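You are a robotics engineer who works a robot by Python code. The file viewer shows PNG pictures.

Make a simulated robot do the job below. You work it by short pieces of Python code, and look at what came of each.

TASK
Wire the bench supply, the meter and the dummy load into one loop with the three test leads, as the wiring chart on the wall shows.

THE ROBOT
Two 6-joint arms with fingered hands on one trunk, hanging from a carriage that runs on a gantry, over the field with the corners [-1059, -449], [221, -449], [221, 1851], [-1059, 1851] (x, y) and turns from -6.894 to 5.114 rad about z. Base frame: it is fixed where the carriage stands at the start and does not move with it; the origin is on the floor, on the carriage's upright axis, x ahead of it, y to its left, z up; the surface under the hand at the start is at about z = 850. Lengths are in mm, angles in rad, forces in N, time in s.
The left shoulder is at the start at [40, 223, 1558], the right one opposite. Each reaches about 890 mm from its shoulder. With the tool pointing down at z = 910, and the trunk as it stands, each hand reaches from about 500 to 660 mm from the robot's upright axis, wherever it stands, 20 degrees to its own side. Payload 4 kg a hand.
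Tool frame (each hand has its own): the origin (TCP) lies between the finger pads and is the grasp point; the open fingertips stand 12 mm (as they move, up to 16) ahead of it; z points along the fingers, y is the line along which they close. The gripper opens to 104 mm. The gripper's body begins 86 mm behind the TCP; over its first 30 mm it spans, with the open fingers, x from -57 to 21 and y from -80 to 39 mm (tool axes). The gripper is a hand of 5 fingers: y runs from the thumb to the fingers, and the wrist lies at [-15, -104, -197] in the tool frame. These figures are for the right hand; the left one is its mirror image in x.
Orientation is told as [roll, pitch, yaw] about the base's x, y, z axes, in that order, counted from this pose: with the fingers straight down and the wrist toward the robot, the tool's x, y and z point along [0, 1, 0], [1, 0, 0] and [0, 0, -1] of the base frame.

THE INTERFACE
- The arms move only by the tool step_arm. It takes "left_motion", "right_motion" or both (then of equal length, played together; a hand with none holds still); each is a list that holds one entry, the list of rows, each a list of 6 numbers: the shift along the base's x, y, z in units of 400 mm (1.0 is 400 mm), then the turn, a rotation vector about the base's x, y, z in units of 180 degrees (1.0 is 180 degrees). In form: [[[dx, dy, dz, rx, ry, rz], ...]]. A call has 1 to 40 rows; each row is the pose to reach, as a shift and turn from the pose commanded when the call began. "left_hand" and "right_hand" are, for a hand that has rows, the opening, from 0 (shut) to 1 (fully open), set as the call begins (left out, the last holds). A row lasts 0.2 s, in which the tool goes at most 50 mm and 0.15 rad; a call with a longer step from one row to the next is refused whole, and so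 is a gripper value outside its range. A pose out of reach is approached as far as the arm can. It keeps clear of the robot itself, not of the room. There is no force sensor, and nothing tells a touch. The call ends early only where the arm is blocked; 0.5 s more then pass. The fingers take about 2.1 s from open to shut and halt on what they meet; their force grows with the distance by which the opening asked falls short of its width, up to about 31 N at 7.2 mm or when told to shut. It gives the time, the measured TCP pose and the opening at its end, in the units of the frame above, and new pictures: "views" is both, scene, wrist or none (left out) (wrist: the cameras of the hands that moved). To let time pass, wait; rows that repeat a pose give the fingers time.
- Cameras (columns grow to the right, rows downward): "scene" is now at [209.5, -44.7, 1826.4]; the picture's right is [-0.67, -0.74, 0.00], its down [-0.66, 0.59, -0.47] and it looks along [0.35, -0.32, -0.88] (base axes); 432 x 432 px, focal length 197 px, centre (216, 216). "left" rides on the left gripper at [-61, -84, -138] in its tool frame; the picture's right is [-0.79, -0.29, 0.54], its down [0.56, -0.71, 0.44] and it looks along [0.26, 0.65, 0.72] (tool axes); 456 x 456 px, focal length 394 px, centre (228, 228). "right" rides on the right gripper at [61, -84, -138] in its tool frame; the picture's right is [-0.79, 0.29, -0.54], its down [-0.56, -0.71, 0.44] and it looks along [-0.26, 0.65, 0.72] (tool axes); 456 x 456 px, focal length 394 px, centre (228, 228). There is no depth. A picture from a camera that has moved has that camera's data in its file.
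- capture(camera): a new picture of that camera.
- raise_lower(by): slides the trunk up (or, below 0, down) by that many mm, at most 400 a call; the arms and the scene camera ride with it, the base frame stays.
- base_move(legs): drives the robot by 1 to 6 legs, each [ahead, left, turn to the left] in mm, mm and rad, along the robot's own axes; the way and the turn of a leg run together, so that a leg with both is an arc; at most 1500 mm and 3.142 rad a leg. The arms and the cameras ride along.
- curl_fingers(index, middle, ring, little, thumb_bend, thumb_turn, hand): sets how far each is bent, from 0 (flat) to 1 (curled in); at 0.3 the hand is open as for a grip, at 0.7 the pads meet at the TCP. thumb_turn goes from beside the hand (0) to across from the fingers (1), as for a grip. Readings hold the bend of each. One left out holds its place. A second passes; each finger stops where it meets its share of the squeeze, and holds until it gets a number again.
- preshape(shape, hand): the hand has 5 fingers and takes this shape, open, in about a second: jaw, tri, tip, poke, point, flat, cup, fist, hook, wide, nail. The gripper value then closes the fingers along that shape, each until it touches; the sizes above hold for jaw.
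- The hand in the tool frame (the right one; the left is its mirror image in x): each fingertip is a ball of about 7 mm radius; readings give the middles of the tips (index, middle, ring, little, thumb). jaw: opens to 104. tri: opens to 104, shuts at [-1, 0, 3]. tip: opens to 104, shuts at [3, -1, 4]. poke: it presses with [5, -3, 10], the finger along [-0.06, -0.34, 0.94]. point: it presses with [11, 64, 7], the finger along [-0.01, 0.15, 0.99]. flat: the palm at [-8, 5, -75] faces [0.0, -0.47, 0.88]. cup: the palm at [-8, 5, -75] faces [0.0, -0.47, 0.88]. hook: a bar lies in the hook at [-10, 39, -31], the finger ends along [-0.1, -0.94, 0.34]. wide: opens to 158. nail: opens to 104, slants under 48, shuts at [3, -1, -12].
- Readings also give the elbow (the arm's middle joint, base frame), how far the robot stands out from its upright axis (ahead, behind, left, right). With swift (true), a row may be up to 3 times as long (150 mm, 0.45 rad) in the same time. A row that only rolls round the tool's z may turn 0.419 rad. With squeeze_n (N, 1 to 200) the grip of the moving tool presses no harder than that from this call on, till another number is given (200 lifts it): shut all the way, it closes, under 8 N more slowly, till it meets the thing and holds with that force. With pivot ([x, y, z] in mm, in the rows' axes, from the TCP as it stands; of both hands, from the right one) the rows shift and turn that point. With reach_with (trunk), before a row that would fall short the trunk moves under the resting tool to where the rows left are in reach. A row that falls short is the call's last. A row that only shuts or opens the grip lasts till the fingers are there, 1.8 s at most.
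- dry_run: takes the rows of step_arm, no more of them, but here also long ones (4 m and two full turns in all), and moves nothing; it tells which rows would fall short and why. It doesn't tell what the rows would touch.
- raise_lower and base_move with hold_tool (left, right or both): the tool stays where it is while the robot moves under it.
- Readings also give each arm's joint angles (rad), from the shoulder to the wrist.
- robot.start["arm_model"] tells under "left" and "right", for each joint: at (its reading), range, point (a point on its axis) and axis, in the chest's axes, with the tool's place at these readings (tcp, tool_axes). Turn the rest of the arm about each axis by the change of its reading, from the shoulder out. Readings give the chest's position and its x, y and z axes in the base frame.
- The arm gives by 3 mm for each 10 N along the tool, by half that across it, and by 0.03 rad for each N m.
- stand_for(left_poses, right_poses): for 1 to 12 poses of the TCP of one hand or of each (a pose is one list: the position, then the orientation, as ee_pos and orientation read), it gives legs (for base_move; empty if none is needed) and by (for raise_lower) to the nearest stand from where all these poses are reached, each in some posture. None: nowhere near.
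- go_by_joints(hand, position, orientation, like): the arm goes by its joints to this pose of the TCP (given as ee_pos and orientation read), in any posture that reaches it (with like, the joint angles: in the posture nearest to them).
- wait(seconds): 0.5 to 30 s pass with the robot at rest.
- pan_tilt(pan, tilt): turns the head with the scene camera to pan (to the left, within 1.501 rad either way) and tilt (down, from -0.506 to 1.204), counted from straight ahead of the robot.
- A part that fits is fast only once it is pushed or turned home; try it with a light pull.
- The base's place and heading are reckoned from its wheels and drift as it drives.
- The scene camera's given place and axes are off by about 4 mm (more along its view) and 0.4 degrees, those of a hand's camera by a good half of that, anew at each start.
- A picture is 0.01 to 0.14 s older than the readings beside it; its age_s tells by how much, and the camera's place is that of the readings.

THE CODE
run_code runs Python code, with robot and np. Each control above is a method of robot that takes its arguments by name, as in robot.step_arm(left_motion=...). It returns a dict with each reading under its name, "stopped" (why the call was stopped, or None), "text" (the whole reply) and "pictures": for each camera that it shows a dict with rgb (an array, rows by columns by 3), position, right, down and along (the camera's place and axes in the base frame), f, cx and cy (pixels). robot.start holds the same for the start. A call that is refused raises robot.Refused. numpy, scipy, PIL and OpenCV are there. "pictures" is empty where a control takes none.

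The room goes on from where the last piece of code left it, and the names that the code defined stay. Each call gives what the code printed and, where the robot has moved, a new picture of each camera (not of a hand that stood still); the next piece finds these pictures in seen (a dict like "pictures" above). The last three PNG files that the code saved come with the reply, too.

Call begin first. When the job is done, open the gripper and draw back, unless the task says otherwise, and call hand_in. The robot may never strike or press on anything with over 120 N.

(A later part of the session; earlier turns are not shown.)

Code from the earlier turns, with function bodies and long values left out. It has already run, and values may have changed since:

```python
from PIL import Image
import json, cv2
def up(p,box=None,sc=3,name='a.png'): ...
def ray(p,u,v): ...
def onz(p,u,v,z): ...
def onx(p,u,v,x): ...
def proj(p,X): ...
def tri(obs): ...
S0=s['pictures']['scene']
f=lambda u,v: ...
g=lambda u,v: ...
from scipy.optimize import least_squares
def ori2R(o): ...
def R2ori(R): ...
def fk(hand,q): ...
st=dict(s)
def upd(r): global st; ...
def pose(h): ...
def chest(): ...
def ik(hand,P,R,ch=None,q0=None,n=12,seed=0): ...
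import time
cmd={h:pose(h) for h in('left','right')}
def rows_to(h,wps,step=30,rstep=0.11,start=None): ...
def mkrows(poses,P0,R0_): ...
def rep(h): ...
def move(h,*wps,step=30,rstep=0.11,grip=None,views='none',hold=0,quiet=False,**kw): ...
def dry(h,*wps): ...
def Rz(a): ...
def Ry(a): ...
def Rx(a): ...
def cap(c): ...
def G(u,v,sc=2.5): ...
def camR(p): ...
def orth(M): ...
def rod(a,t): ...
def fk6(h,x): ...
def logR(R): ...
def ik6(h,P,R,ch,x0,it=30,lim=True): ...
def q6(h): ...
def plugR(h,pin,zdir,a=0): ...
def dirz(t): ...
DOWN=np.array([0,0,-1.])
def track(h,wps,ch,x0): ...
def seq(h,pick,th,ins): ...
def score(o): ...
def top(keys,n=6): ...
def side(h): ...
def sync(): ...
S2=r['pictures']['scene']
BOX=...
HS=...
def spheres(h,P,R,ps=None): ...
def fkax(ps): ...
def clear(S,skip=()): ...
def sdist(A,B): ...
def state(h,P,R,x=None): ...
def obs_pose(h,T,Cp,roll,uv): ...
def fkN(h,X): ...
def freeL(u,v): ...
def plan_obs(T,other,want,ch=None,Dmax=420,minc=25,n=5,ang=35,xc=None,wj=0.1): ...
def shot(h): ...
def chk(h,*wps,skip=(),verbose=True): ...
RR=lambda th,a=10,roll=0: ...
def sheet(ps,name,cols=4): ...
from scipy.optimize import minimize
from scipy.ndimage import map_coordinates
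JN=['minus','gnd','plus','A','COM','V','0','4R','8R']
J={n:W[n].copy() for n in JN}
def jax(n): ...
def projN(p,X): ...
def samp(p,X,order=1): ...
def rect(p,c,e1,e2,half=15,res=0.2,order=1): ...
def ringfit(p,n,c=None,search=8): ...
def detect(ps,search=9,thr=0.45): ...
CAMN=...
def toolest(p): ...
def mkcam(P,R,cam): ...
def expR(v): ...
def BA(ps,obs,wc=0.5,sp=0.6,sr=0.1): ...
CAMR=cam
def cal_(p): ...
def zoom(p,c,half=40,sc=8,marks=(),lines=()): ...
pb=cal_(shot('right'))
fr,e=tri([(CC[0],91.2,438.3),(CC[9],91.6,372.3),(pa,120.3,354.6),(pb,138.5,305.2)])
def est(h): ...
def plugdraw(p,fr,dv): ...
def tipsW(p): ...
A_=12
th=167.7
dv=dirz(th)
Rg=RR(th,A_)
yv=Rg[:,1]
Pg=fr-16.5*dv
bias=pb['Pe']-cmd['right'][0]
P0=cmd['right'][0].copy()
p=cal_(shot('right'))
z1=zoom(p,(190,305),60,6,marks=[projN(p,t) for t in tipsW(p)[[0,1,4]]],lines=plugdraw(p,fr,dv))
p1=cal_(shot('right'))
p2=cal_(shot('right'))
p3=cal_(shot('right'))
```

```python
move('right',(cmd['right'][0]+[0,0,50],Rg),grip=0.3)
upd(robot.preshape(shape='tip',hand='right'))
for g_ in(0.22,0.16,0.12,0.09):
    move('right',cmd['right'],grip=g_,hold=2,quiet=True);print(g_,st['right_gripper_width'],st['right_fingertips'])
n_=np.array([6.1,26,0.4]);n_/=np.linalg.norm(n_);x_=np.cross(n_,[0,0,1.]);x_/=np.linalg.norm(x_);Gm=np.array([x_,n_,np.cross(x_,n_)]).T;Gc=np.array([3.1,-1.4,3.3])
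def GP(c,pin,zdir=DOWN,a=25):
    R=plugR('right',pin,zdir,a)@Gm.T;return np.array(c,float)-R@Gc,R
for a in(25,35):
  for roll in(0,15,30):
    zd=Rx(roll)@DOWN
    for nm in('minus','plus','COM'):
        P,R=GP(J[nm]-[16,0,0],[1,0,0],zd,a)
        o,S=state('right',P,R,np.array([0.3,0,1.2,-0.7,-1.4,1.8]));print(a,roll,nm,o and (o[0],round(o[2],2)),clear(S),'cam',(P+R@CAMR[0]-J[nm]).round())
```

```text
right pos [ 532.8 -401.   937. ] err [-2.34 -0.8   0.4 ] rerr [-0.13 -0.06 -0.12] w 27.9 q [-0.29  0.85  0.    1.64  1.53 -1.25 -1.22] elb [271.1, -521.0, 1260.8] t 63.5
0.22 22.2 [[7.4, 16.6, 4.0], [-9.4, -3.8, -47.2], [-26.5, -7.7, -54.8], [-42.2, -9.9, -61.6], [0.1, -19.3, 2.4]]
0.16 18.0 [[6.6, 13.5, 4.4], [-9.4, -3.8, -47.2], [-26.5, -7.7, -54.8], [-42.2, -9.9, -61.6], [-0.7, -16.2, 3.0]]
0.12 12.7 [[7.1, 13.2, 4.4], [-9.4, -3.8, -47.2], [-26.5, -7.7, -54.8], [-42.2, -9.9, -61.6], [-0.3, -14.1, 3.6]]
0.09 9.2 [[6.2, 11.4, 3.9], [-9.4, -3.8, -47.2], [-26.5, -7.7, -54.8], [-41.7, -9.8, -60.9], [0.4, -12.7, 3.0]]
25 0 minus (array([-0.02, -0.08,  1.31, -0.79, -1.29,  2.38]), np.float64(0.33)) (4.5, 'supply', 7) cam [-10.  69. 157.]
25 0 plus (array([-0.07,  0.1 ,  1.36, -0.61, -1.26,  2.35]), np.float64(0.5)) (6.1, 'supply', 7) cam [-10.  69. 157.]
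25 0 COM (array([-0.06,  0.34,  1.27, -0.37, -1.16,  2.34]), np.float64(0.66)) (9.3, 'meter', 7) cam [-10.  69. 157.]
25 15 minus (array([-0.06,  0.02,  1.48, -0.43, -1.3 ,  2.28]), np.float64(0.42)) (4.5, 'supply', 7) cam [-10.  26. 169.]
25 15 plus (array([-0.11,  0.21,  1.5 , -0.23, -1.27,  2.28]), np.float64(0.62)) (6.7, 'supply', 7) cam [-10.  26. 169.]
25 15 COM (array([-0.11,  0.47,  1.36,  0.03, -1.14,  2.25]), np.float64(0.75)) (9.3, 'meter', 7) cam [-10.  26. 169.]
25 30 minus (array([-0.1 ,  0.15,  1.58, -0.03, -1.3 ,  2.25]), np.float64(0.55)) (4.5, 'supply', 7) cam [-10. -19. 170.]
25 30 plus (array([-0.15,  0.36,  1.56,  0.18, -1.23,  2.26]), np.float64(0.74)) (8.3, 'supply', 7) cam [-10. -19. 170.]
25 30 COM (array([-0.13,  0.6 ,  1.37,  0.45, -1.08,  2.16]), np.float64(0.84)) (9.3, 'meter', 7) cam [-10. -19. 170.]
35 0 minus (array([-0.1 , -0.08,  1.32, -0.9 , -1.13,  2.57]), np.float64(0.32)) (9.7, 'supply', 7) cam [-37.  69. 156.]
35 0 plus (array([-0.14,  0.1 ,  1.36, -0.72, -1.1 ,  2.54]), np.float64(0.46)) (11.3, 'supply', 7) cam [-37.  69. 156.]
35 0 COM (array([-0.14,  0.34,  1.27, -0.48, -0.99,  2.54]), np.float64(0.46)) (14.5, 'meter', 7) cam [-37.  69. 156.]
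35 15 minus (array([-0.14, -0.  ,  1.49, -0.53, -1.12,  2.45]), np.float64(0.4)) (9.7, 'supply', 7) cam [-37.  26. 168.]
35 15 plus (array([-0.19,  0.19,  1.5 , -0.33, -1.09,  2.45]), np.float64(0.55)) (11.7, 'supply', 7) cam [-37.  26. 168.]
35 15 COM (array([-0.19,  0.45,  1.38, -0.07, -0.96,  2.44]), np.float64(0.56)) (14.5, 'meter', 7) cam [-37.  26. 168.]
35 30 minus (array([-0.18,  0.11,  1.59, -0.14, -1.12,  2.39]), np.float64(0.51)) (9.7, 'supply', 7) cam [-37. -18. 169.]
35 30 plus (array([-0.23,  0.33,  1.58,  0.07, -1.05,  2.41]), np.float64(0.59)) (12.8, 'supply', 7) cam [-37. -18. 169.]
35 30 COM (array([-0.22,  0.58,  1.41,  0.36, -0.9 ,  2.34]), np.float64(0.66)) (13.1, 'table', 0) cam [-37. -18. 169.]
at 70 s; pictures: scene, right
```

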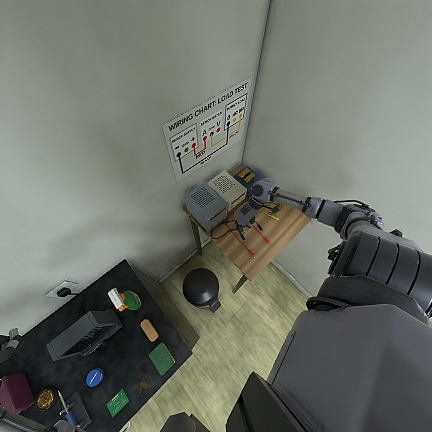

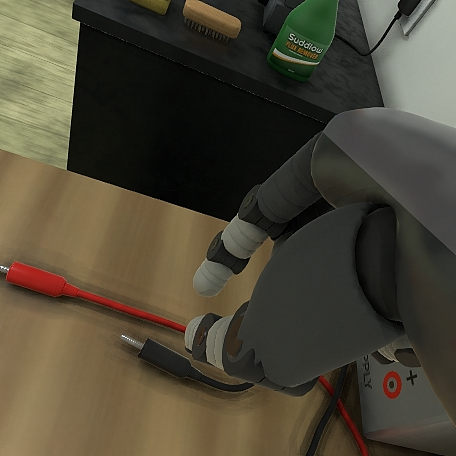

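```python
def opt_obs(T,other,want,ch=None,uvt=(340,190),q2min=-0.22,minc=30,seeds=None,wd=1.0,n=4,xc=None,wj=0.03):
    c,C=ch or chest();T=np.array(T,float);want=np.array(want,float);want/=np.linalg.norm(want)
    lo=np.array([-0.5,q2min,0.3,-2.65,-1.8,-2.8]);hi=np.array([1.6,0.9,2.3,2.65,1.8,2.8]);xc=q6('left') if xc is None else xc
    def ev(x):
        p,r_,ps,_=fk6('left',x);P=C@p+c;R=C@r_;cm=mkcam(P,R,CAMN['left']);d=cm['position']-T;D=np.linalg.norm(d)
        S=spheres('left',P,R,ps@C.T+c);return P,R,cm,d,D,S
    dt=np.array([(uvt[0]-228)/394,(uvt[1]-228)/394,1]);dt/=np.linalg.norm(dt)
    def res(x):
        P,R,cm,d,D,S=ev(x)
        dc=camR(cm).T@(-d/D)
        return np.r_[D/300,wd*(d/D-want),4*(dc-dt),max(0,minc-clear(S)[0])/15,max(0,minc-sdist(S,other))/15,wj*(x-xc)]
    out=[];rs=np.random.RandomState(1)
    for x in (seeds if seeds is not None else [xc]+[rs.uniform(lo,hi)*[0.3,0.2,1,1,1,1] for _ in range(14)]):
        r=least_squares(res,np.clip(x,lo+1e-3,hi-1e-3),bounds=(lo,hi),max_nfev=40,diff_step=2e-3);P,R,cm,d,D,S=ev(r.x)
        if not any(np.abs(r.x-o['x']).max()<.3 for o in out): out.append(dict(P=P,R=R,x=r.x,cost=r.cost,D=D,cm=cm,S=S))
    out.sort(key=lambda o:o['cost'])
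    for o in out[:n]: print(round(o['cost'],2),o['P'].round(),R2ori(o['R']),o['x'],'D',round(o['D']),'cam',o['cm']['position'].round(),'uv',projN(o['cm'],T).round(),clear(o['S']),round(sdist(o['S'],other)))
    return out
_clear=clear
def clear(S,skip=()):
    best=(1e9,None,None)
    for n,(a,b) in BOX.items():
        if n in skip: continue
        d=np.linalg.norm(S[:,:3]-np.clip(S[:,:3],a,b),axis=1)-S[:,3];i=d.argmin()
        if d[i]<best[0]:best=(round(float(d[i]),3),n,int(i))
    return best
BOX['stuff']=([600,110,0],[900,1500,1020]);BOX['bench']=([320,90,0],[900,1500,810]);BOX['load']=([637,-725,850],[820,-587,900])
t=time.time()
for dy in(0,-100):
    c,C=chest();ch=(c+[0,dy,0],C);P,R=GP(J['minus']-[16,0,0],[1,0,0],Rx(25)@DOWN,28)
    o=ik6('right',P,R,ch,np.array([0,0.1,1.5,-0.1,-1.2,2.3]));print(o[0]);S=spheres('right',P,R,o[1])
    out=opt_obs(J['minus'],S,[-0.4,1,0.05],ch)
print(time.time()-t)
```

```text
[-0.11  0.09  1.56 -0.19 -1.25  2.3 ]
0.75 [ 630. -101.  897.] [ 0.57 -0.86 -1.48] [ 0.48 -0.22  0.3   1.78 -1.15 -2.8 ] D 363 cam [493.   4. 887.] uv [352. 186.] (30.292, 'stuff', 5) 115
0.76 [ 626. -103.  921.] [ 1.33 -0.5  -2.02] [ 0.47 -0.22  0.3   1.77 -1.29  2.8 ] D 364 cam [518.  17. 858.] uv [351. 183.] (39.509, 'stuff', 5) 91
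0.81 [ 561. -124.  942.] [ 3.07  1.12 -1.49] [ 0.31 -0.22  0.3  -1.82  1.24 -2.45] D 371 cam [599.  44. 956.] uv [354. 188.] (31.992, 'stuff', 5) 106
0.83 [ 557. -115.  893.] [-1.42  0.44 -0.23] [ 0.31 -0.22  0.3  -1.78  0.99  2.55] D 372 cam [ 545.   18. 1003.] uv [356. 179.] (30.254, 'stuff', 5) 135
[-0.05 -0.16  1.49 -0.45 -1.25  2.31]
0.42 [ 661. -192.  933.] [ 1.34 -0.43 -1.99] [ 0.52 -0.22  0.3   1.76 -1.23  2.8 ] D 269 cam [552. -72. 873.] uv [345. 181.] (74.732, 'supply', 0) 30
0.42 [ 668. -186.  905.] [ 0.62 -0.8  -1.46] [ 0.54 -0.22  0.3   1.76 -1.07 -2.8 ] D 268 cam [527. -87. 899.] uv [349. 187.] (71.517, 'stuff', 5) 64
0.47 [ 589. -217.  945.] [ 2.45  1.02 -1.97] [ 0.34 -0.22  0.3  -1.81  1.24 -2.11] D 278 cam [615. -47. 942.] uv [349. 191.] (60.692, 'table', 0) 30
0.49 [ 662. -180.  952.] [ 1.33 -0.24 -2.15] [ 0.41 -0.22  0.3  -1.58  1.26 -0.53] D 293 cam [578. -36. 906.] uv [343. 190.] (41.398, 'stuff', 5) 30
7.636094808578491
at 70 s; pictures: none, as the robot has not moved
```

```python
def jposes(h,xs,js=0.09):
    c,C=chest();x=q6(h);out=[]
    for xt in xs:
        xt=np.array(xt,float);n=max(1,int(np.ceil(np.abs(xt-x).max()/js)))
        for i in range(1,n+1):
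            xi=x+(xt-x)*i/n;p,r_,ps,_=fk6(h,xi);out.append((C@p+c,C@r_,ps@C.T+c))
        x=xt
    return out
def jchk(h,xs,skip=()):
    oh='left' if h=='right' else 'right';So=state(oh,*pose(oh))[1]
    S=[spheres(h,*o) for o in jposes(h,xs)]
    print('jchk',min(clear(a,skip) for a in S),'other',round(min(sdist(a,So) for a in S)))
def jmove(h,xs,**kw): return move(h,*[(o[0],o[1]) for o in jposes(h,xs)],step=45,rstep=0.14,**kw)
move('right',([540,-400,980],RR(130,10)))
r=upd(robot.base_move(legs=[[-12.5,-58.7,0]]));sync();print(st['robot x, y, heading'])
P,R=GP(J['minus']-[16,0,0],[1,0,0],Rx(25)@DOWN,28)
o=ik6('right',P,R,chest(),np.array([0,0.1,1.5,-0.1,-1.2,2.3]));print(o[0]);S=spheres('right',P,R,o[1])
out=opt_obs(J['minus'],S,[-0.4,1,0.05],q2min=-0.2,minc=40)
xo=[o['x'] for o in out if o['x'][3]>0 and o['x'][4]<0][0];print(xo,q6('left'))
path=[[0.55,-0.05,1.5,1.2,-1.4,xo[5]*0.6],[0.7,-0.17,0.7,1.7,-1.2,xo[5]],xo]
jchk('left',path)
```

```text
right pos [ 538.7 -401.3  981.1] err [-1.3 -1.3  1.1] rerr [ 0.05 -0.11 -0.12] w 9.8 q [-0.78  1.2   0.    1.98  1.34 -0.38 -0.33] elb [253.2, -590.8, 1376.9] t 71.8
[163.9, -108.9, 0.213]
[-0.08 -0.06  1.53 -0.35 -1.26  2.3 ]
0.58 [ 645. -142.  897.] [ 0.46 -0.86 -1.36] [ 0.51 -0.2   0.3   1.78 -1.12 -2.7 ] D 318 cam [505. -41. 897.] uv [352. 188.] (41.372, 'stuff', 5) 86
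0.59 [ 640. -145.  927.] [ 1.34 -0.47 -2.01] [ 0.49 -0.2   0.3   1.78 -1.29  2.8 ] D 319 cam [533. -26. 863.] uv [349. 184.] (49.048, 'stuff', 5) 51
0.6 [ 637. -139.  883.] [-0.07 -0.85 -0.91] [ 0.47 -0.2   0.38  1.72 -1.04 -2.31] D 322 cam [497. -43. 914.] uv [351. 188.] (40.411, 'stuff', 5) 102
0.64 [ 576. -169.  945.] [ 2.75  1.1  -1.76] [ 0.34 -0.2   0.3  -1.83  1.27 -2.28] D 326 cam [612.   0. 952.] uv [352. 189.] (40.358, 'stuff', 5) 62
[ 0.51 -0.2   0.3   1.78 -1.12 -2.7 ] [ 0.4   0.24  1.87  0.44 -1.63 -0.2 ]
jchk (-28.224, 'stuff', 5) other 277
at 73 s; pictures: scene, right, left
```

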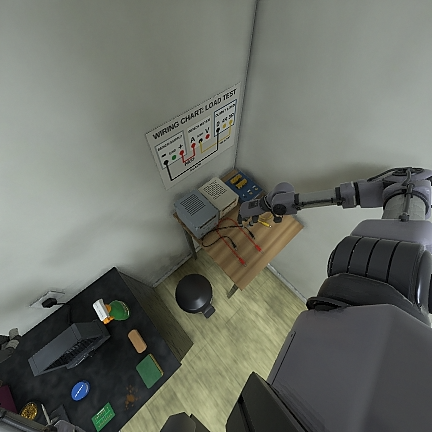

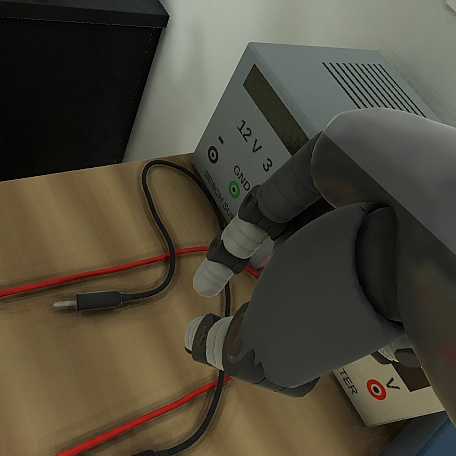

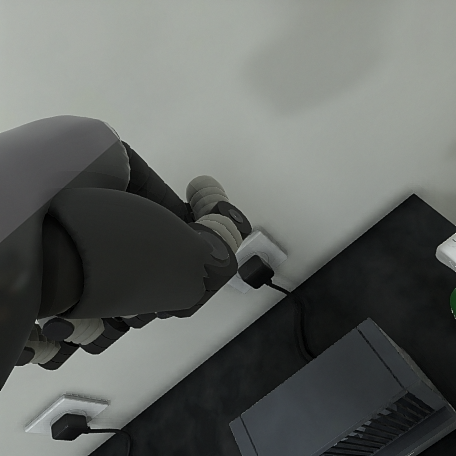

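```python
best=[];rs=np.random.RandomState(0)
for k in range(150):
    w1=rs.uniform([0.2,-0.2,1.2,1.0,-1.6,-2.7],[0.9,-0.1,1.9,1.8,-0.8,-0.5]);w2=rs.uniform([0.1,-0.2,0.4,1.6,-1.4,-2.7],[0.6,-0.19,1.2,1.9,-0.9,-2.2])
    ps_=jposes('left',[w1,w2,xo],0.2);c_=[clear(spheres('left',*o))[0] for o in ps_]
    best.append((min(c_)+0.3*min(c_[:-3])+0.02*np.mean(c_),w1,w2))
best.sort(key=lambda b:-b[0]);print(best[:3])
path=[best[0][1],best[0][2],xo];jchk('left',path)
ps_=jposes('left',path,0.2);print(len(ps_));print(np.array([o[0] for o in ps_]).round())
print(robot.dry_run(left_motion=[mkrows([(o[0],o[1]) for o in ps_],*cmd['left'])])['text'])
```

```text
[(np.float64(11.776425), array([ 0.8 , -0.18,  1.2 ,  1.75, -1.38, -2.29]), array([ 0.45, -0.2 ,  0.61,  1.89, -1.08, -2.44])), (np.float64(8.50767875), array([ 0.71, -0.15,  1.87,  1.52, -1.26, -1.37]), array([ 0.11, -0.2 ,  0.93,  1.69, -1.09, -2.49])), (np.float64(0.5486588888888893), array([ 0.85, -0.11,  1.77,  1.73, -1.38, -1.89]), array([ 0.29, -0.19,  0.93,  1.69, -1.39, -2.5 ]))]
jchk (-15.269, 'stuff', 13) other 277
16
[[ 675.  266. 1158.]
 [ 697.  232. 1158.]
 [ 718.  195. 1163.]
 [ 737.  158. 1174.]
 [ 756.  119. 1189.]
 [ 772.   80. 1210.]
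 [ 785.   43. 1236.]
 [ 796.    7. 1267.]
 [ 804.  -26. 1301.]
 [ 810.  -55. 1338.]
 [ 813.  -80. 1378.]
 [ 816.  -89. 1248.]
 [ 785. -103. 1111.]
 [ 715. -122.  976.]
 [ 683. -133.  933.]
 [ 645. -142.  897.]]
every row is in reach
left fingertips at the last pose, as now bent (base frame): [[609.0, -106.0, 913.0], [619.0, -99.0, 928.0], [628.0, -86.0, 934.0], [639.0, -74.0, 939.0], [615.0, -156.0, 932.0]]
at 73 s; pictures: scene
```

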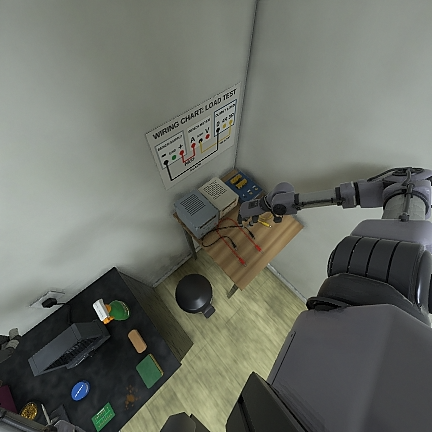

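```python
S3=cap('scene');up(S3,(60,250,200,390),6,'a.png')
_fk6=fk6
def fk6(h,x,_f=_fk6):
    return _f(h,x)
def forearm(ps):
    # the forearm axis is square to the elbow axis' normal plane; rebuild it from the three points
    return None
def spheres(h,P,R,ps=None):
    S=HS.copy()
    if h=='left':S[:,0]*=-1
    out=np.c_[S[:,:3]@R.T+P,S[:,3]]
    if ps is not None:
        el,f0,w=ps[2],ps[3],ps[4]
        eax=np.cross(ps[2]-ps[1],ps[3]-ps[2]);
        hd=(ps[5]-ps[4]);hd/=np.linalg.norm(hd)
        # forearm end: the point 63.5 mm from the wrist centre, square to the hand axis, 210 mm from f0
        d=w-f0;L=np.linalg.norm(d);u=d/L;best=None
        e1=np.cross(hd,u);
        if np.linalg.norm(e1)<1e-3:e1=np.cross(hd,[0,0,1.])
        e1/=np.linalg.norm(e1);e2=np.cross(hd,e1)
        a=np.linspace(0,2*np.pi,73)[:,None];c_=w+63.5*(np.cos(a)*e1+np.sin(a)*e2)
        v=c_-f0;vn=np.linalg.norm(v,axis=1);de=(f0-el)/np.linalg.norm(f0-el)
        fe=c_[np.argmin(np.abs(vn-210)/20-(v@de)/vn*5)]
        ex=[np.r_[el,60]]+[np.r_[f0+(fe-f0)*t,45] for t in(0,.25,.5,.75,1)]+[np.r_[(ps[1]+el)/2,60]]
        out=np.vstack([out,ex])
    return out
for n,a,b in[('noz_front',(103,264),(278,724)),('noz_back',(112,276),(298,766)),('body',(123,277),(330,750))]:
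    print(n,tri([(S0,*a),(S2,*G(*b))]))
```

```text
noz_front (array([711.26, 174.3 , 955.63]), [array([ 0.5, -0.1]), array([-0.5,  0.2])])
noz_back (array([629.26, 169.68, 977.23]), [array([-0.9,  0.3]), array([ 1.1, -0.4])])
body (array([676.24, 172.72, 793.06]), [array([0., 0.]), array([0., 0.])])
at 73 s; pictures: a.png
```

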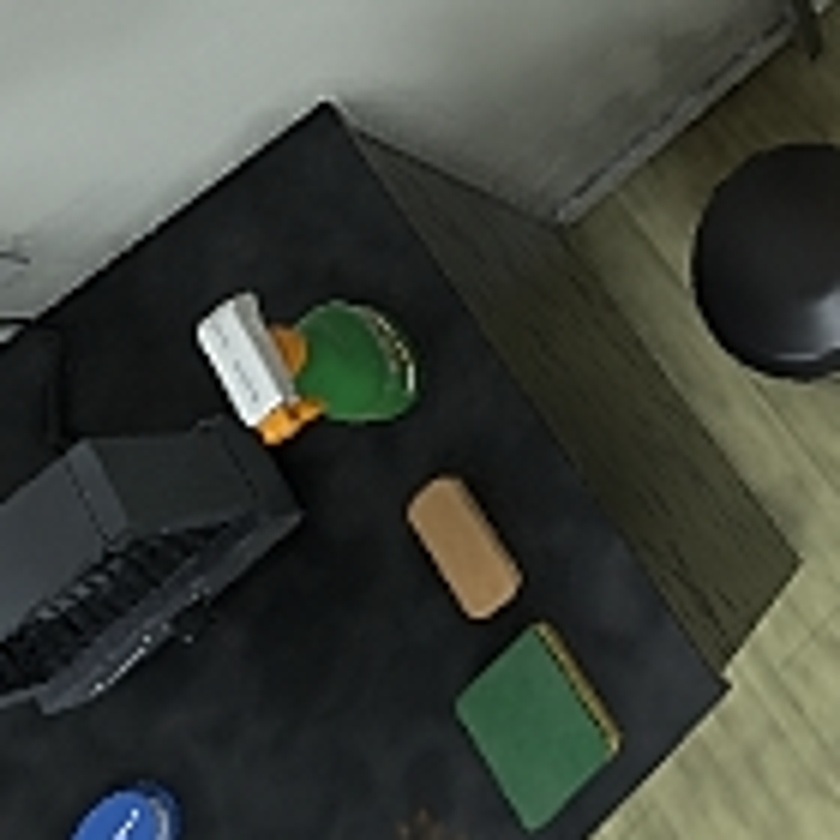

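```python
BOX['stuff']=([600,230,0],[900,1500,1020]);BOX['bottle']=([615,145,0],[720,195,1010]);BOX['bottle2']=([625,125,0],[720,215,920])
best=[];rs=np.random.RandomState(0)
for k in range(200):
    w1=rs.uniform([0.2,-0.2,1.2,1.0,-1.6,-2.7],[0.9,-0.1,1.9,1.8,-0.8,-0.5]);w2=rs.uniform([0.1,-0.2,0.4,1.6,-1.4,-2.7],[0.6,-0.19,1.2,1.9,-0.9,-2.2])
    ps_=jposes('left',[w1,w2,xo],0.15);c_=[clear(spheres('left',*o))[0] for o in ps_]
    best.append((min(c_)+0.3*min(c_[:-3])+0.02*np.mean(c_),w1,w2))
best.sort(key=lambda b:-b[0]);print(best[:3])
path=[best[0][1],best[0][2],xo];jchk('left',path)
ps_=jposes('left',path,0.15)
for o in ps_: print(o[0].round(),o[2][4].round(),clear(spheres('left',*o)))
print(robot.dry_run(left_motion=[mkrows([(o[0],o[1]) for o in ps_],*cmd['left'])])['text'])
```

```text
[(np.float64(44.24743090909091), array([ 0.2 , -0.13,  1.84,  1.57, -1.46, -1.64]), array([ 0.17, -0.2 ,  1.15,  1.88, -1.26, -2.53])), (np.float64(30.40512761904762), array([ 0.63, -0.19,  1.82,  1.58, -0.83, -1.58]), array([ 0.25, -0.19,  1.14,  1.76, -1.27, -2.26])), (np.float64(30.334775833333335), array([ 0.56, -0.19,  1.7 ,  1.66, -1.55, -2.06]), array([ 0.12, -0.19,  0.93,  1.89, -1.13, -2.3 ]))]
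jchk (31.023, 'bottle', 5) other 277
[ 657.  260. 1149.] [ 557.  317. 1340.] (137.107, 'stuff', 0)
[ 661.  220. 1140.] [ 562.  304. 1322.] (128.687, 'stuff', 0)
[ 662.  180. 1134.] [ 567.  289. 1305.] (129.728, 'stuff', 0)
[ 663.  140. 1134.] [ 571.  273. 1289.] (131.579, 'stuff', 3)
[ 662.  102. 1138.] [ 574.  256. 1273.] (130.481, 'bottle', 3)
[ 660.   64. 1146.] [ 576.  237. 1260.] (135.241, 'bottle', 3)
[ 657.   29. 1159.] [ 577.  218. 1247.] (149.546, 'bottle', 3)
[ 653.   -3. 1176.] [ 577.  198. 1236.] (112.574, 'stuff', 13)
[ 649.  -32. 1197.] [ 577.  178. 1227.] (111.352, 'stuff', 13)
[ 643.  -56. 1221.] [ 576.  157. 1220.] (108.334, 'bottle', 13)
[ 653.  -66. 1196.] [ 581.  146. 1182.] (75.978, 'bottle', 13)
[ 661.  -75. 1170.] [ 582.  133. 1144.] (53.163, 'bottle', 13)
[ 666.  -84. 1142.] [ 578.  118. 1107.] (47.379, 'bottle', 13)
[ 669.  -94. 1114.] [ 569.  102. 1071.] (32.786, 'bottle', 5)
[ 669. -103. 1083.] [ 557.   85. 1037.] (33.031, 'bottle', 5)
[ 666. -113. 1052.] [ 541.   67. 1005.] (45.884, 'bottle', 13)
[ 672. -119. 1021.] [544.  62. 988.] (39.487, 'bottle', 13)
[ 675. -125.  992.] [546.  57. 972.] (33.7, 'bottle', 13)
[ 673. -130.  965.] [545.  53. 960.] (33.253, 'bottle', 13)
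[ 668. -135.  940.] [542.  50. 950.] (35.831, 'bottle', 13)
[ 658. -139.  917.] [536.  47. 942.] (39.404, 'bottle', 13)
[ 645. -142.  897.] [529.  45. 937.] (43.669, 'bottle', 13)
left hand would fall short: row 16, 17, 18, 19, 20, 21, 22 (row 16: the arm would meet the robot's body; short by 12.0 mm and 0.035 rad; another posture of the arm reaches the last pose; with reach_with the robot looks for a place from which the rows are in reach)
left fingertips at the last pose, as now bent (base frame): [[609.0, -106.0, 913.0], [619.0, -99.0, 928.0], [628.0, -86.0, 934.0], [639.0, -74.0, 939.0], [615.0, -156.0, 932.0]]
at 73 s; pictures: scene
```

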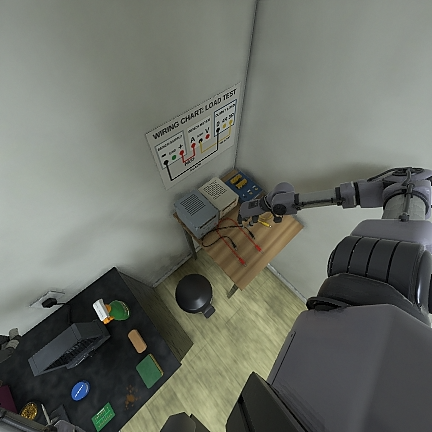

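```python
def lift(by,**kw):
    r=upd(robot.raise_lower(by=by,**kw))
    if 'hold_tool' not in kw:
        for h in cmd: cmd[h]=(cmd[h][0]+[0,0,by],cmd[h][1])
    return r
lift(120)
xo2=xo.copy();xo2[1]=-0.19;xo2[2]=0.36;xo2[0]=0.48
path=[[0.45,-0.15,1.75,1.58,-1.2,-1.6],[0.38,-0.18,1.0,1.8,-1.2,-2.5],xo2];jchk('left',path)
ps_=jposes('left',path,0.15)
tx=robot.dry_run(left_motion=[mkrows([(o[0],o[1]) for o in ps_],*cmd['left'])])['text'];print(tx)
```

```text
jchk (65.767, 'bottle', 5) other 287
every row is in reach
left fingertips at the last pose, as now bent (base frame): [[612.0, -98.0, 1031.0], [621.0, -90.0, 1047.0], [630.0, -77.0, 1053.0], [640.0, -65.0, 1059.0], [618.0, -147.0, 1051.0]]
at 75 s; pictures: scene, right, left
```

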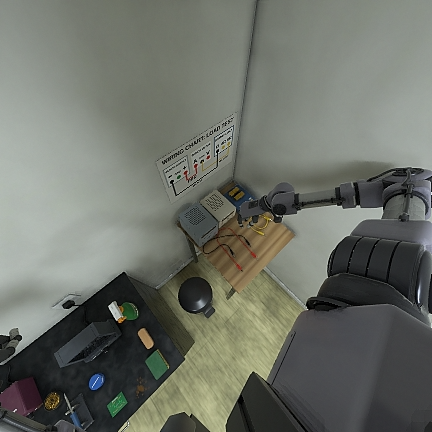

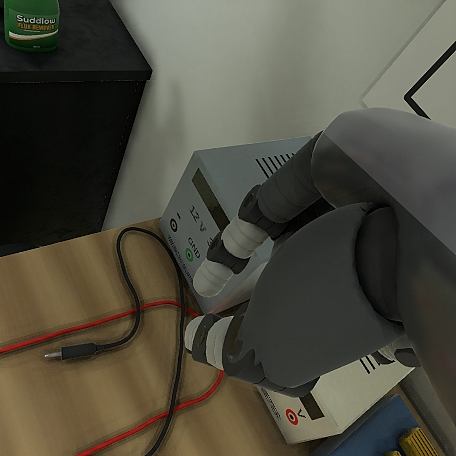

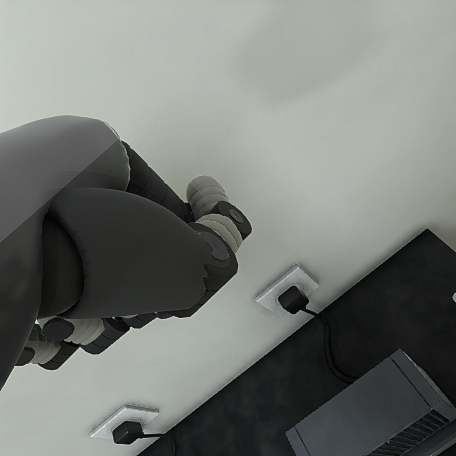

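```python
jmove('left',path)
print(st['chest position'])
So=state('left',*pose('left'))[1];So[:,2]-=120;print(clear(So))
```

```text
left pos [ 649.8 -135.  1017.4] err [ 0.87 -2.78  0.69] rerr [-0.05  0.04  0.12] w 0.0 q [ 0.48 -0.19  0.    0.37  1.78 -1.11 -2.69] elb [350.0, 85.7, 1319.6] t 82.4
[166.8, -110.7, 1607.7]
(40.539, 'bottle', 13)
at 82 s; pictures: scene, left
```

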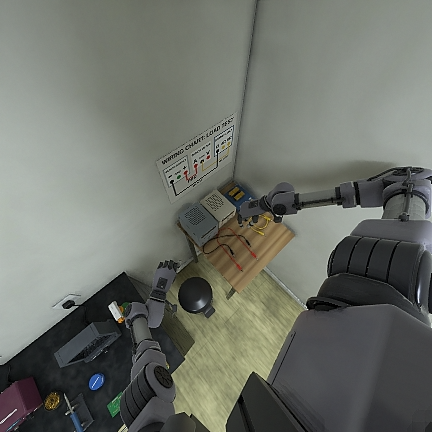

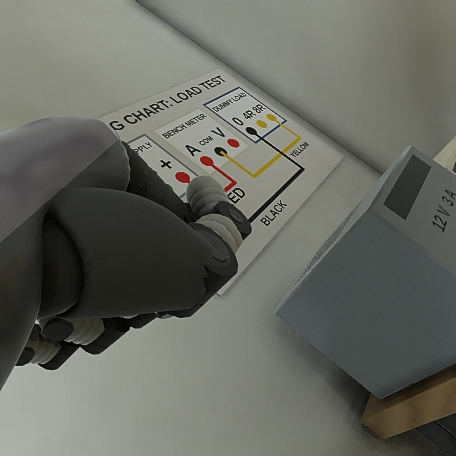

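```python
lift(-70)
chk('right',([520,-380,1020],Rx(15)@RR(165,10)))
move('right',([520,-380,1020],Rx(15)@RR(165,10)),hold=1)
p=shot('right');So=state('left',*pose('left'))[1]
im=np.asarray(p['rgb']).copy();im=cv2.resize(im,None,fx=2,fy=2,interpolation=cv2.INTER_CUBIC)
for s_ in So:
    z=(s_[:3]-p['position'])@p['along']
    if z>50: cv2.circle(im,tuple((projN(p,s_[:3])*2).astype(int)),int(2*394*s_[3]/z),(0,255,0),1)
Image.fromarray(im).save('a.png')
```

```text
chk (40.687, 'wally', 8) margin 0.46 other 208 q2min 0.86 [-0.37  0.86  1.77  1.78 -1.12 -1.23]
right pos [ 519.1 -379.7 1021.5] err [-0.9  0.3  1.5] rerr [0.16 0.08 0.19] w 9.8 q [-0.37  0.86  0.    1.77  1.78 -1.12 -1.23] elb [255.4, -587.2, 1319.3] t 86.3
at 86 s; pictures: scene, right, left, a.png
```

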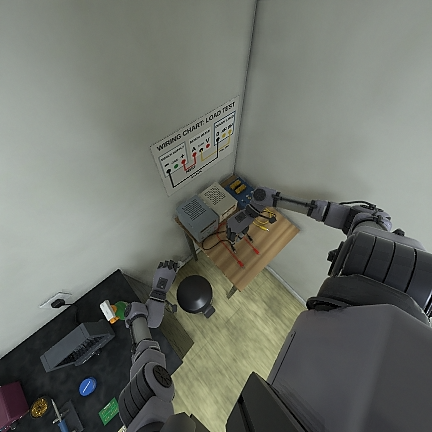

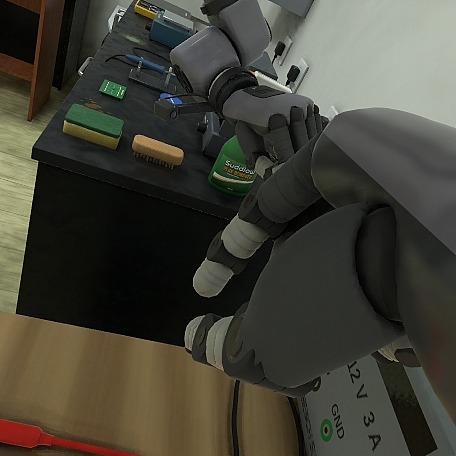

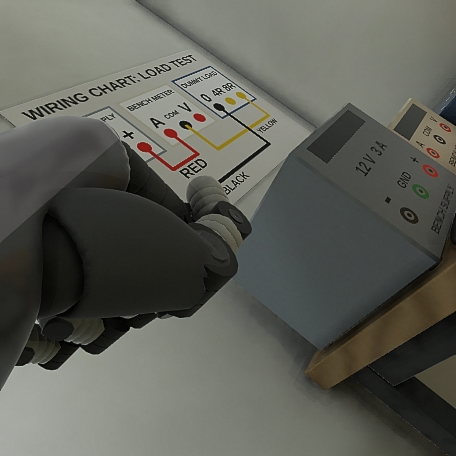

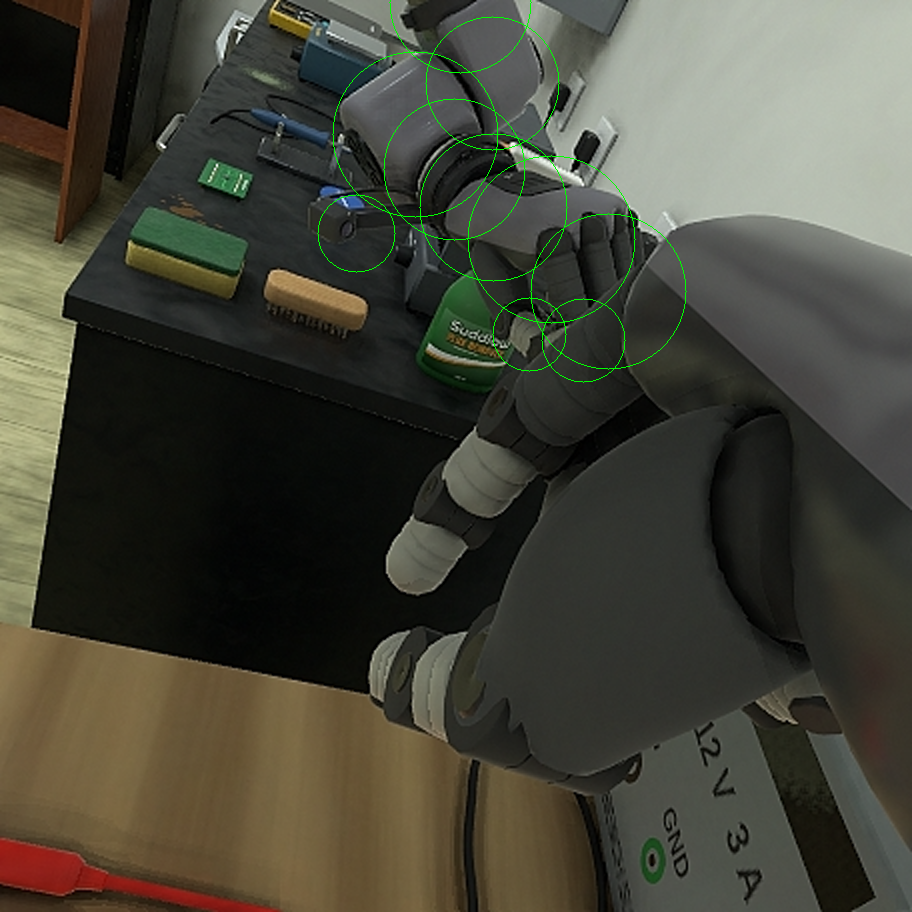

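```python
lift(-45)
P,R=GP([545,-400,905],dirz(167.7),DOWN,28)
chk('right',(P,R));move('right',(P,R),grip=0.2,hold=1)
S=state('right',*pose('right'))[1]
out=opt_obs([590,-390,890],S,[-0.2,1,0.02],q2min=-0.19,minc=40,seeds=[q6('left')],wj=0.15,uvt=(340,170))
xa=out[0]['x'];jchk('left',[xa])
```

```text
chk (17.742, 'supply', 1) margin 0.53 other 197 q2min 0.56 [-0.03  0.56  1.41  1.28 -1.48 -0.94]
right pos [ 548.3 -400.7  908. ] err [-1.23 -0.33  1.64] rerr [ 0.37  0.18 -0.09] w 20.2 q [-0.04  0.57  0.    1.41  1.29 -1.48 -0.93] elb [309.8, -496.9, 1202.8] t 89.1
0.82 [ 574. -156.  882.] [ 0.52 -0.9  -1.5 ] [ 0.42 -0.19  0.3   1.76 -1.25 -2.8 ] D 377 cam [444. -42. 871.] uv [353. 165.] (56.636, 'bench', 5) 184
jchk (56.636, 'bench', 5) other 184
at 89 s; pictures: scene, right, left
```

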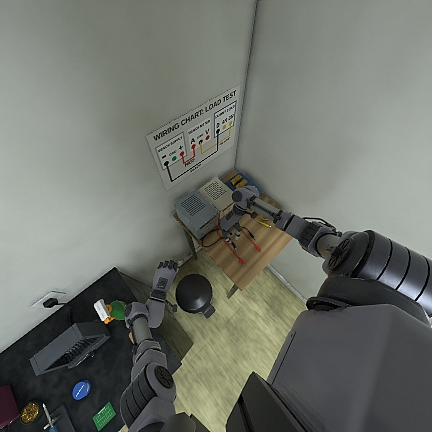

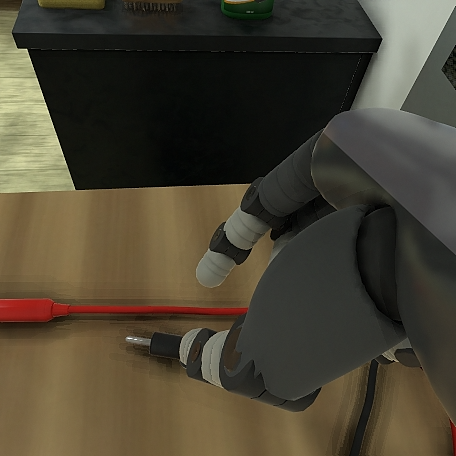

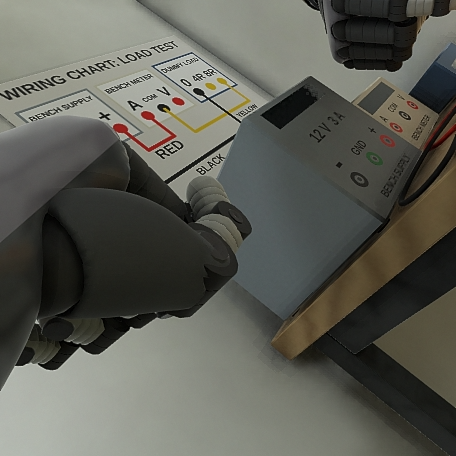

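```python
jmove('left',[xa],hold=1)
L=shot('left')
def upright(p,T,half=100,res=0.25,marks=(),lines=(),up_=(0,0,1.),gamma=0.7):
    """view re-sampled on a plane through T facing the camera, with world z upward"""
    T=np.array(T,float);d=T-p['position'];d/=np.linalg.norm(d);e1=np.cross(d,up_);e1/=np.linalg.norm(e1);e2=np.cross(d,e1)
    im=(255*(rect(p,T,e1,e2,half,res,3).clip(0,255)/255)**gamma).astype(np.uint8).copy()
    def TT(X):
        v=np.array(X,float)-p['position'];Y=p['position']+v*((T-p['position'])@d)/(v@d)-T
        return (int(round((Y@e1+half)/res*16)),int(round((Y@e2+half)/res*16)))
    for m in marks: cv2.circle(im,TT(m),24,(0,255,255),-1,cv2.LINE_AA,4)
    for Ln in lines:
        for m0,m1 in zip(Ln[:-1],Ln[1:]): cv2.line(im,TT(m0),TT(m1),(0,255,0),1,cv2.LINE_AA,4)
    return im
Image.fromarray(upright(L,[600,-400,920],120,0.25,marks=np.array(st['right_fingertips'])@pose('right')[1].T+pose('right')[0])).save('a.png')
```

```text
left pos [ 574.8 -156.1  880.7] err [ 0.57 -0.51 -0.96] rerr [0.19 0.41 0.36] w 0.0 q [ 0.46 -0.19  0.    0.22  1.78 -1.25 -2.84] elb [344.7, 89.7, 1201.5] t 90.1
at 90 s; pictures: scene, left, a.png
```

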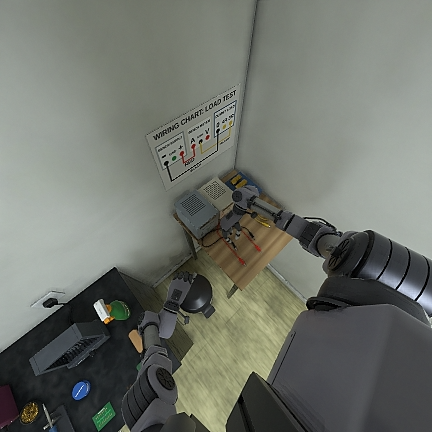

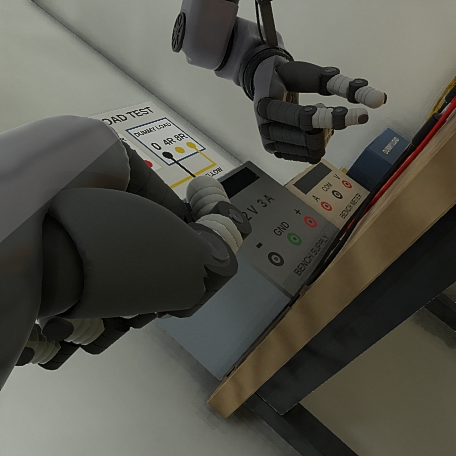

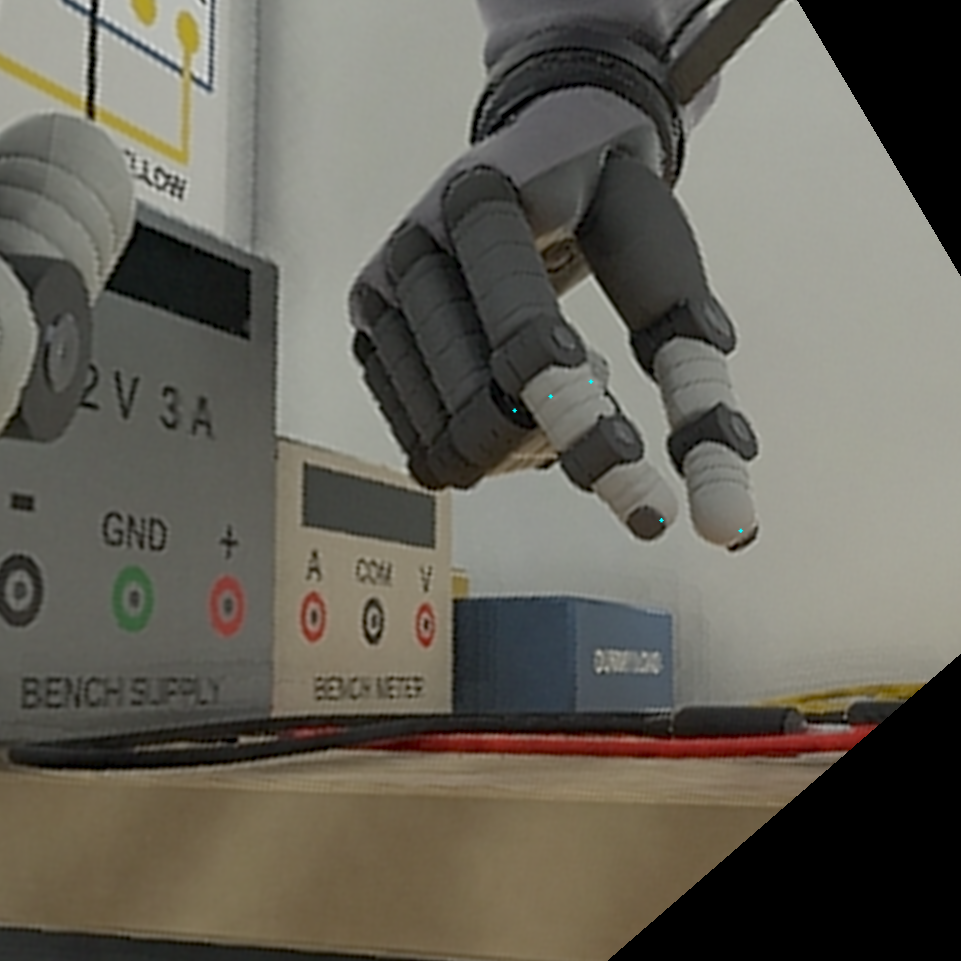

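```python
from scipy.ndimage import gaussian_filter
def plugpts(p,fr,dv,smin=-26,smax=15):
    dv=dv/np.linalg.norm(dv);v=fr-p['position'];v/=np.linalg.norm(v);n=np.cross(dv,v);n/=np.linalg.norm(n);m=np.cross(n,dv)
    if m@v>0:m=-m   # m faces the camera
    X=[];N=[];w=[]
    for a in np.arange(smin,-0.5,1.5):
        for sg in(1,-1):X.append(fr+dv*a+n*6*sg);N.append(n*sg);w.append(1)
    for a in np.arange(3,min(smax,12.6),1.2):
        for sg in(1,-1):X.append(fr+dv*a+n*2*sg);N.append(n*sg);w.append(.7)
    if smax>=15:
        t=dv-v*(dv@v);t/=np.linalg.norm(t)
        for an in(-.9,-.45,0,.45,.9):
            e=np.cos(an)*t+np.sin(an)*n;X.append(fr+dv*13+2*e);N.append(e);w.append(.7)
    sg=-1 if dv@v<0 else 1   # which half of the front rim is the outline
    for an in(.75,.95,1.15):
        for s2 in(1,-1):
            X.append(fr+6*(sg*np.cos(an)*m+s2*np.sin(an)*n));N.append(dv);w.append(1.5)
    return np.array(X),np.array(N),np.array(w)
def edgescore(p,fr,dv,sig,**k):
    key='_b%g'%sig
    if key not in p:p[key]=gaussian_filter(np.sqrt(np.asarray(p['rgb']).astype(float)),(sig,sig,0))
    X,N,w=plugpts(p,fr,dv,**k);u=projN(p,X);d=projN(p,X+N*.1)-u;d/=np.linalg.norm(d,axis=1)[:,None]+1e-9
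    f_=lambda uv:np.stack([map_coordinates(p[key][...,c],[uv[:,1]-.5,uv[:,0]-.5],order=1,mode='nearest') for c in range(3)],-1)
    g=np.linalg.norm(f_(u+d*sig)-f_(u-d*sig),axis=1)
    return (w*np.sqrt(g+.05)).sum()/w.sum()
def dvec(th,el=0): th,el=np.radians([th,el]);return np.array([np.cos(th)*np.cos(el),np.sin(th)*np.cos(el),np.sin(el)])
def fitplug(ps,fr0,th0,z=None,sigs=(3,1.5,.8),**k):
    x=np.r_[fr0,th0].astype(float)
    if z is not None:x[2]=z
    for sig in sigs:
        def f_(y):
            y=y.copy()
            if z is not None:y[2]=z
            return -sum(edgescore(p,y[:3],dvec(y[3]),sig,**k) for p in ps)
        r=minimize(f_,x,method='Nelder-Mead',options=dict(xatol=.02,fatol=1e-4,initial_simplex=np.vstack([x,x+np.diag([1,1,1,3])*sig*.6])));x=r.x
    if z is not None:x[2]=z
    return x[:3],x[3],-r.fun/len(ps)
def register(ps,search=6,apply=True):
    obs,tiles=detect(ps,search=search,thr=0.3);c0=np.array([670,-480,887.])
    def tf(x,X): return Rz(x[3])@(X-c0)+c0+x[:3]
    def res(x):
        d=x[4:].reshape(-1,6);cs=[mkcam(p['Pe']+d[i,:3],expR(np.radians(d[i,3:]))@p['Re'],CAMR) for i,p in enumerate(ps)]
        return np.r_[np.concatenate([(projN(cs[i],tf(x,J[n]))-uv)/(.1+f_) for i,n,uv,f_ in obs]),(d[:,:3]/.6).ravel(),(d[:,3:]/.1).ravel(),x[:4]/[8,8,1,.3]]
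    r=least_squares(res,np.zeros(4+6*len(ps)));x=r.x;d=x[4:].reshape(-1,6)
    print('register',x[:4],'cost',round(2*r.cost,1),[(i,n) for i,n,_,_ in obs])
    if apply:
        for n in JN:J[n]=tf(x,J[n])
        for i,p in enumerate(ps):
            p['Pe']=p['Pe']+d[i,:3];p['Re']=expR(np.radians(d[i,3:]))@p['Re'];p.update(mkcam(p['Pe'],p['Re'],CAMR))
    return x[:4]
vs=[]
for P,R in[([545,-405,930],RR(135,10)),([530,-400,950],RR(110,10)),([545,-390,970],RR(65,0))]:
    move('right',(P,R),hold=2);vs.append(cal_(shot('right')))
register(vs)
fr,th,sc=fitplug(vs[:2],[517,-397,855],167.7);print(fr,th,sc)
fr,th,sc=fitplug(vs,fr,th);print(fr,th,sc)
sheet([zoom(p,projN(p,fr-8*dvec(th)),60,5,lines=plugdraw(p,fr,dvec(th))) for p in vs],'a.png',3)
```

```text
right pos [ 543.6 -405.5  931.3] err [-1.4 -0.5  1.3] rerr [ 0.06 -0.1  -0.02] w 20.2 q [-0.47  0.72  0.    1.87  1.15 -0.82 -0.56] elb [208.1, -559.2, 1247.6] t 91.6
right pos [ 529.5 -401.3  951.2] err [-0.5 -1.3  1.2] rerr [-0.17 -0.12  0.11] w 20.2 q [-0.65  0.63  0.    2.03  0.6  -0.65  0.14] elb [156.2, -551.1, 1249.0] t 92.9
right pos [ 544.4 -390.7  969.7] err [-0.6 -0.7 -0.3] rerr [-0.23  0.04  0.08] w 20.2 q [-0.48  0.09  0.    2.04 -0.36 -1.08  0.81] elb [130.7, -379.6, 1174.1] t 95.1
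register [-0.01 -0.52 -0.19  0.01] cost 1.0 [(1, 'minus'), (2, 'minus'), (2, 'gnd'), (2, 'plus'), (2, 'A')]
[ 519.25 -395.48  854.19] 164.0526694003991 1.3932429333373766
[ 519.15 -395.81  856.09] 164.03398464704304 1.3750042552877455
at 95 s; pictures: scene, right, a.png
```

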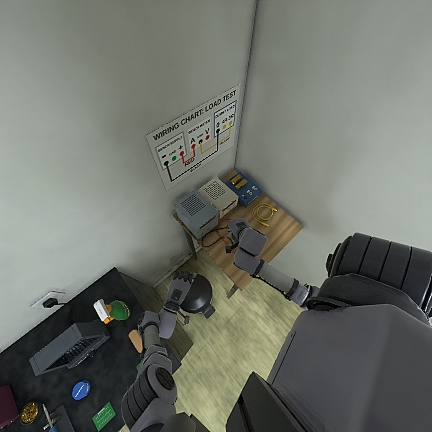

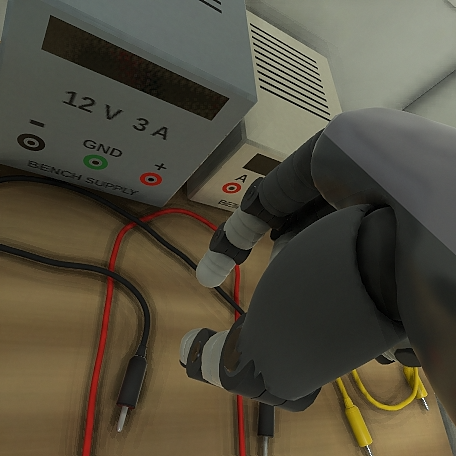

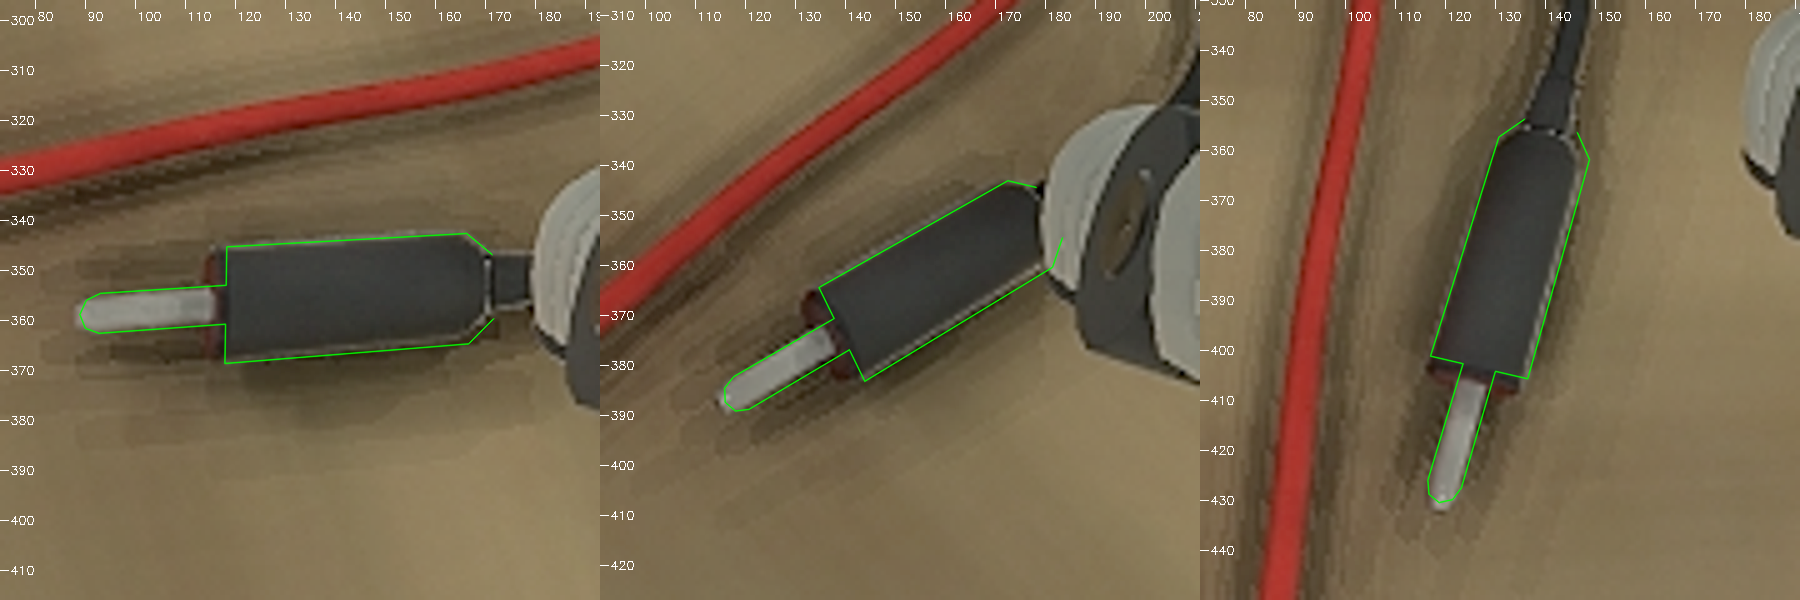

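```python
fr=np.array([518.6,-395.6,855.7]);th=164.0;dv=dirz(th);A_=28
def pinch(p): 
    t=np.array(st['right_fingertips']);return p['Re']@((t[0]+t[4])/2)+p['Pe']
def hover(fr,th,s_=14,h_=14,off=0,a=A_,grip=0.19,via=()):
    dv=dirz(th);nv=np.cross(DOWN,dv);c=fr-s_*dv+off*nv;c[2]=857+h_
    move('right',*via,GP(c+[0,0,25],dv,DOWN,a),grip=grip,quiet=True)
    move('right',GP(c,dv,DOWN,a),step=10,hold=2)
    p=cal_(shot('right'));f2,t2,sc=fitplug([p],fr,th,z=855.7,sigs=(1.5,.8),smin=-12)
    e=pinch(p)-(f2-s_*dv);print('fit',f2,t2,round(sc,2),'pinch rel: along',e@dv,'across',e@nv,'z',pinch(p)[2],st['right_fingertips'][0],st['right_fingertips'][4])
    return p,f2,t2,e
p,f2,t2,e=hover(fr,th,off=-1.5,via=[([545,-400,940],RR(120,15))])
Image.fromarray(zoom(p,(185,315),70,6,marks=[projN(p,t) for t in tipsW(p)[[0,4]]],lines=plugdraw(p,f2,dirz(t2)))).save('a.png')
Image.fromarray(upright(shot('left'),[560,-400,880],70,0.2)).save('b.png')
```

```text
right pos [ 534.3 -400.9  873.8] err [-1.84  0.66  1.44] rerr [ 0.09 -0.01  0.2 ] w 20.2 q [-0.07  0.54  0.    1.34  1.28 -1.39 -0.98] elb [296.9, -492.0, 1193.3] t 100.0
fit [ 518.57 -395.94  855.7 ] 163.17258339129086 1.42 pinch rel: along 2.682544732707723 across -1.2237215733312672 z 871.5121804485716 [6.6, 16.3, 3.6] [0.5, -18.4, 3.8]
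at 100 s; pictures: scene, right, a.png, b.png
```

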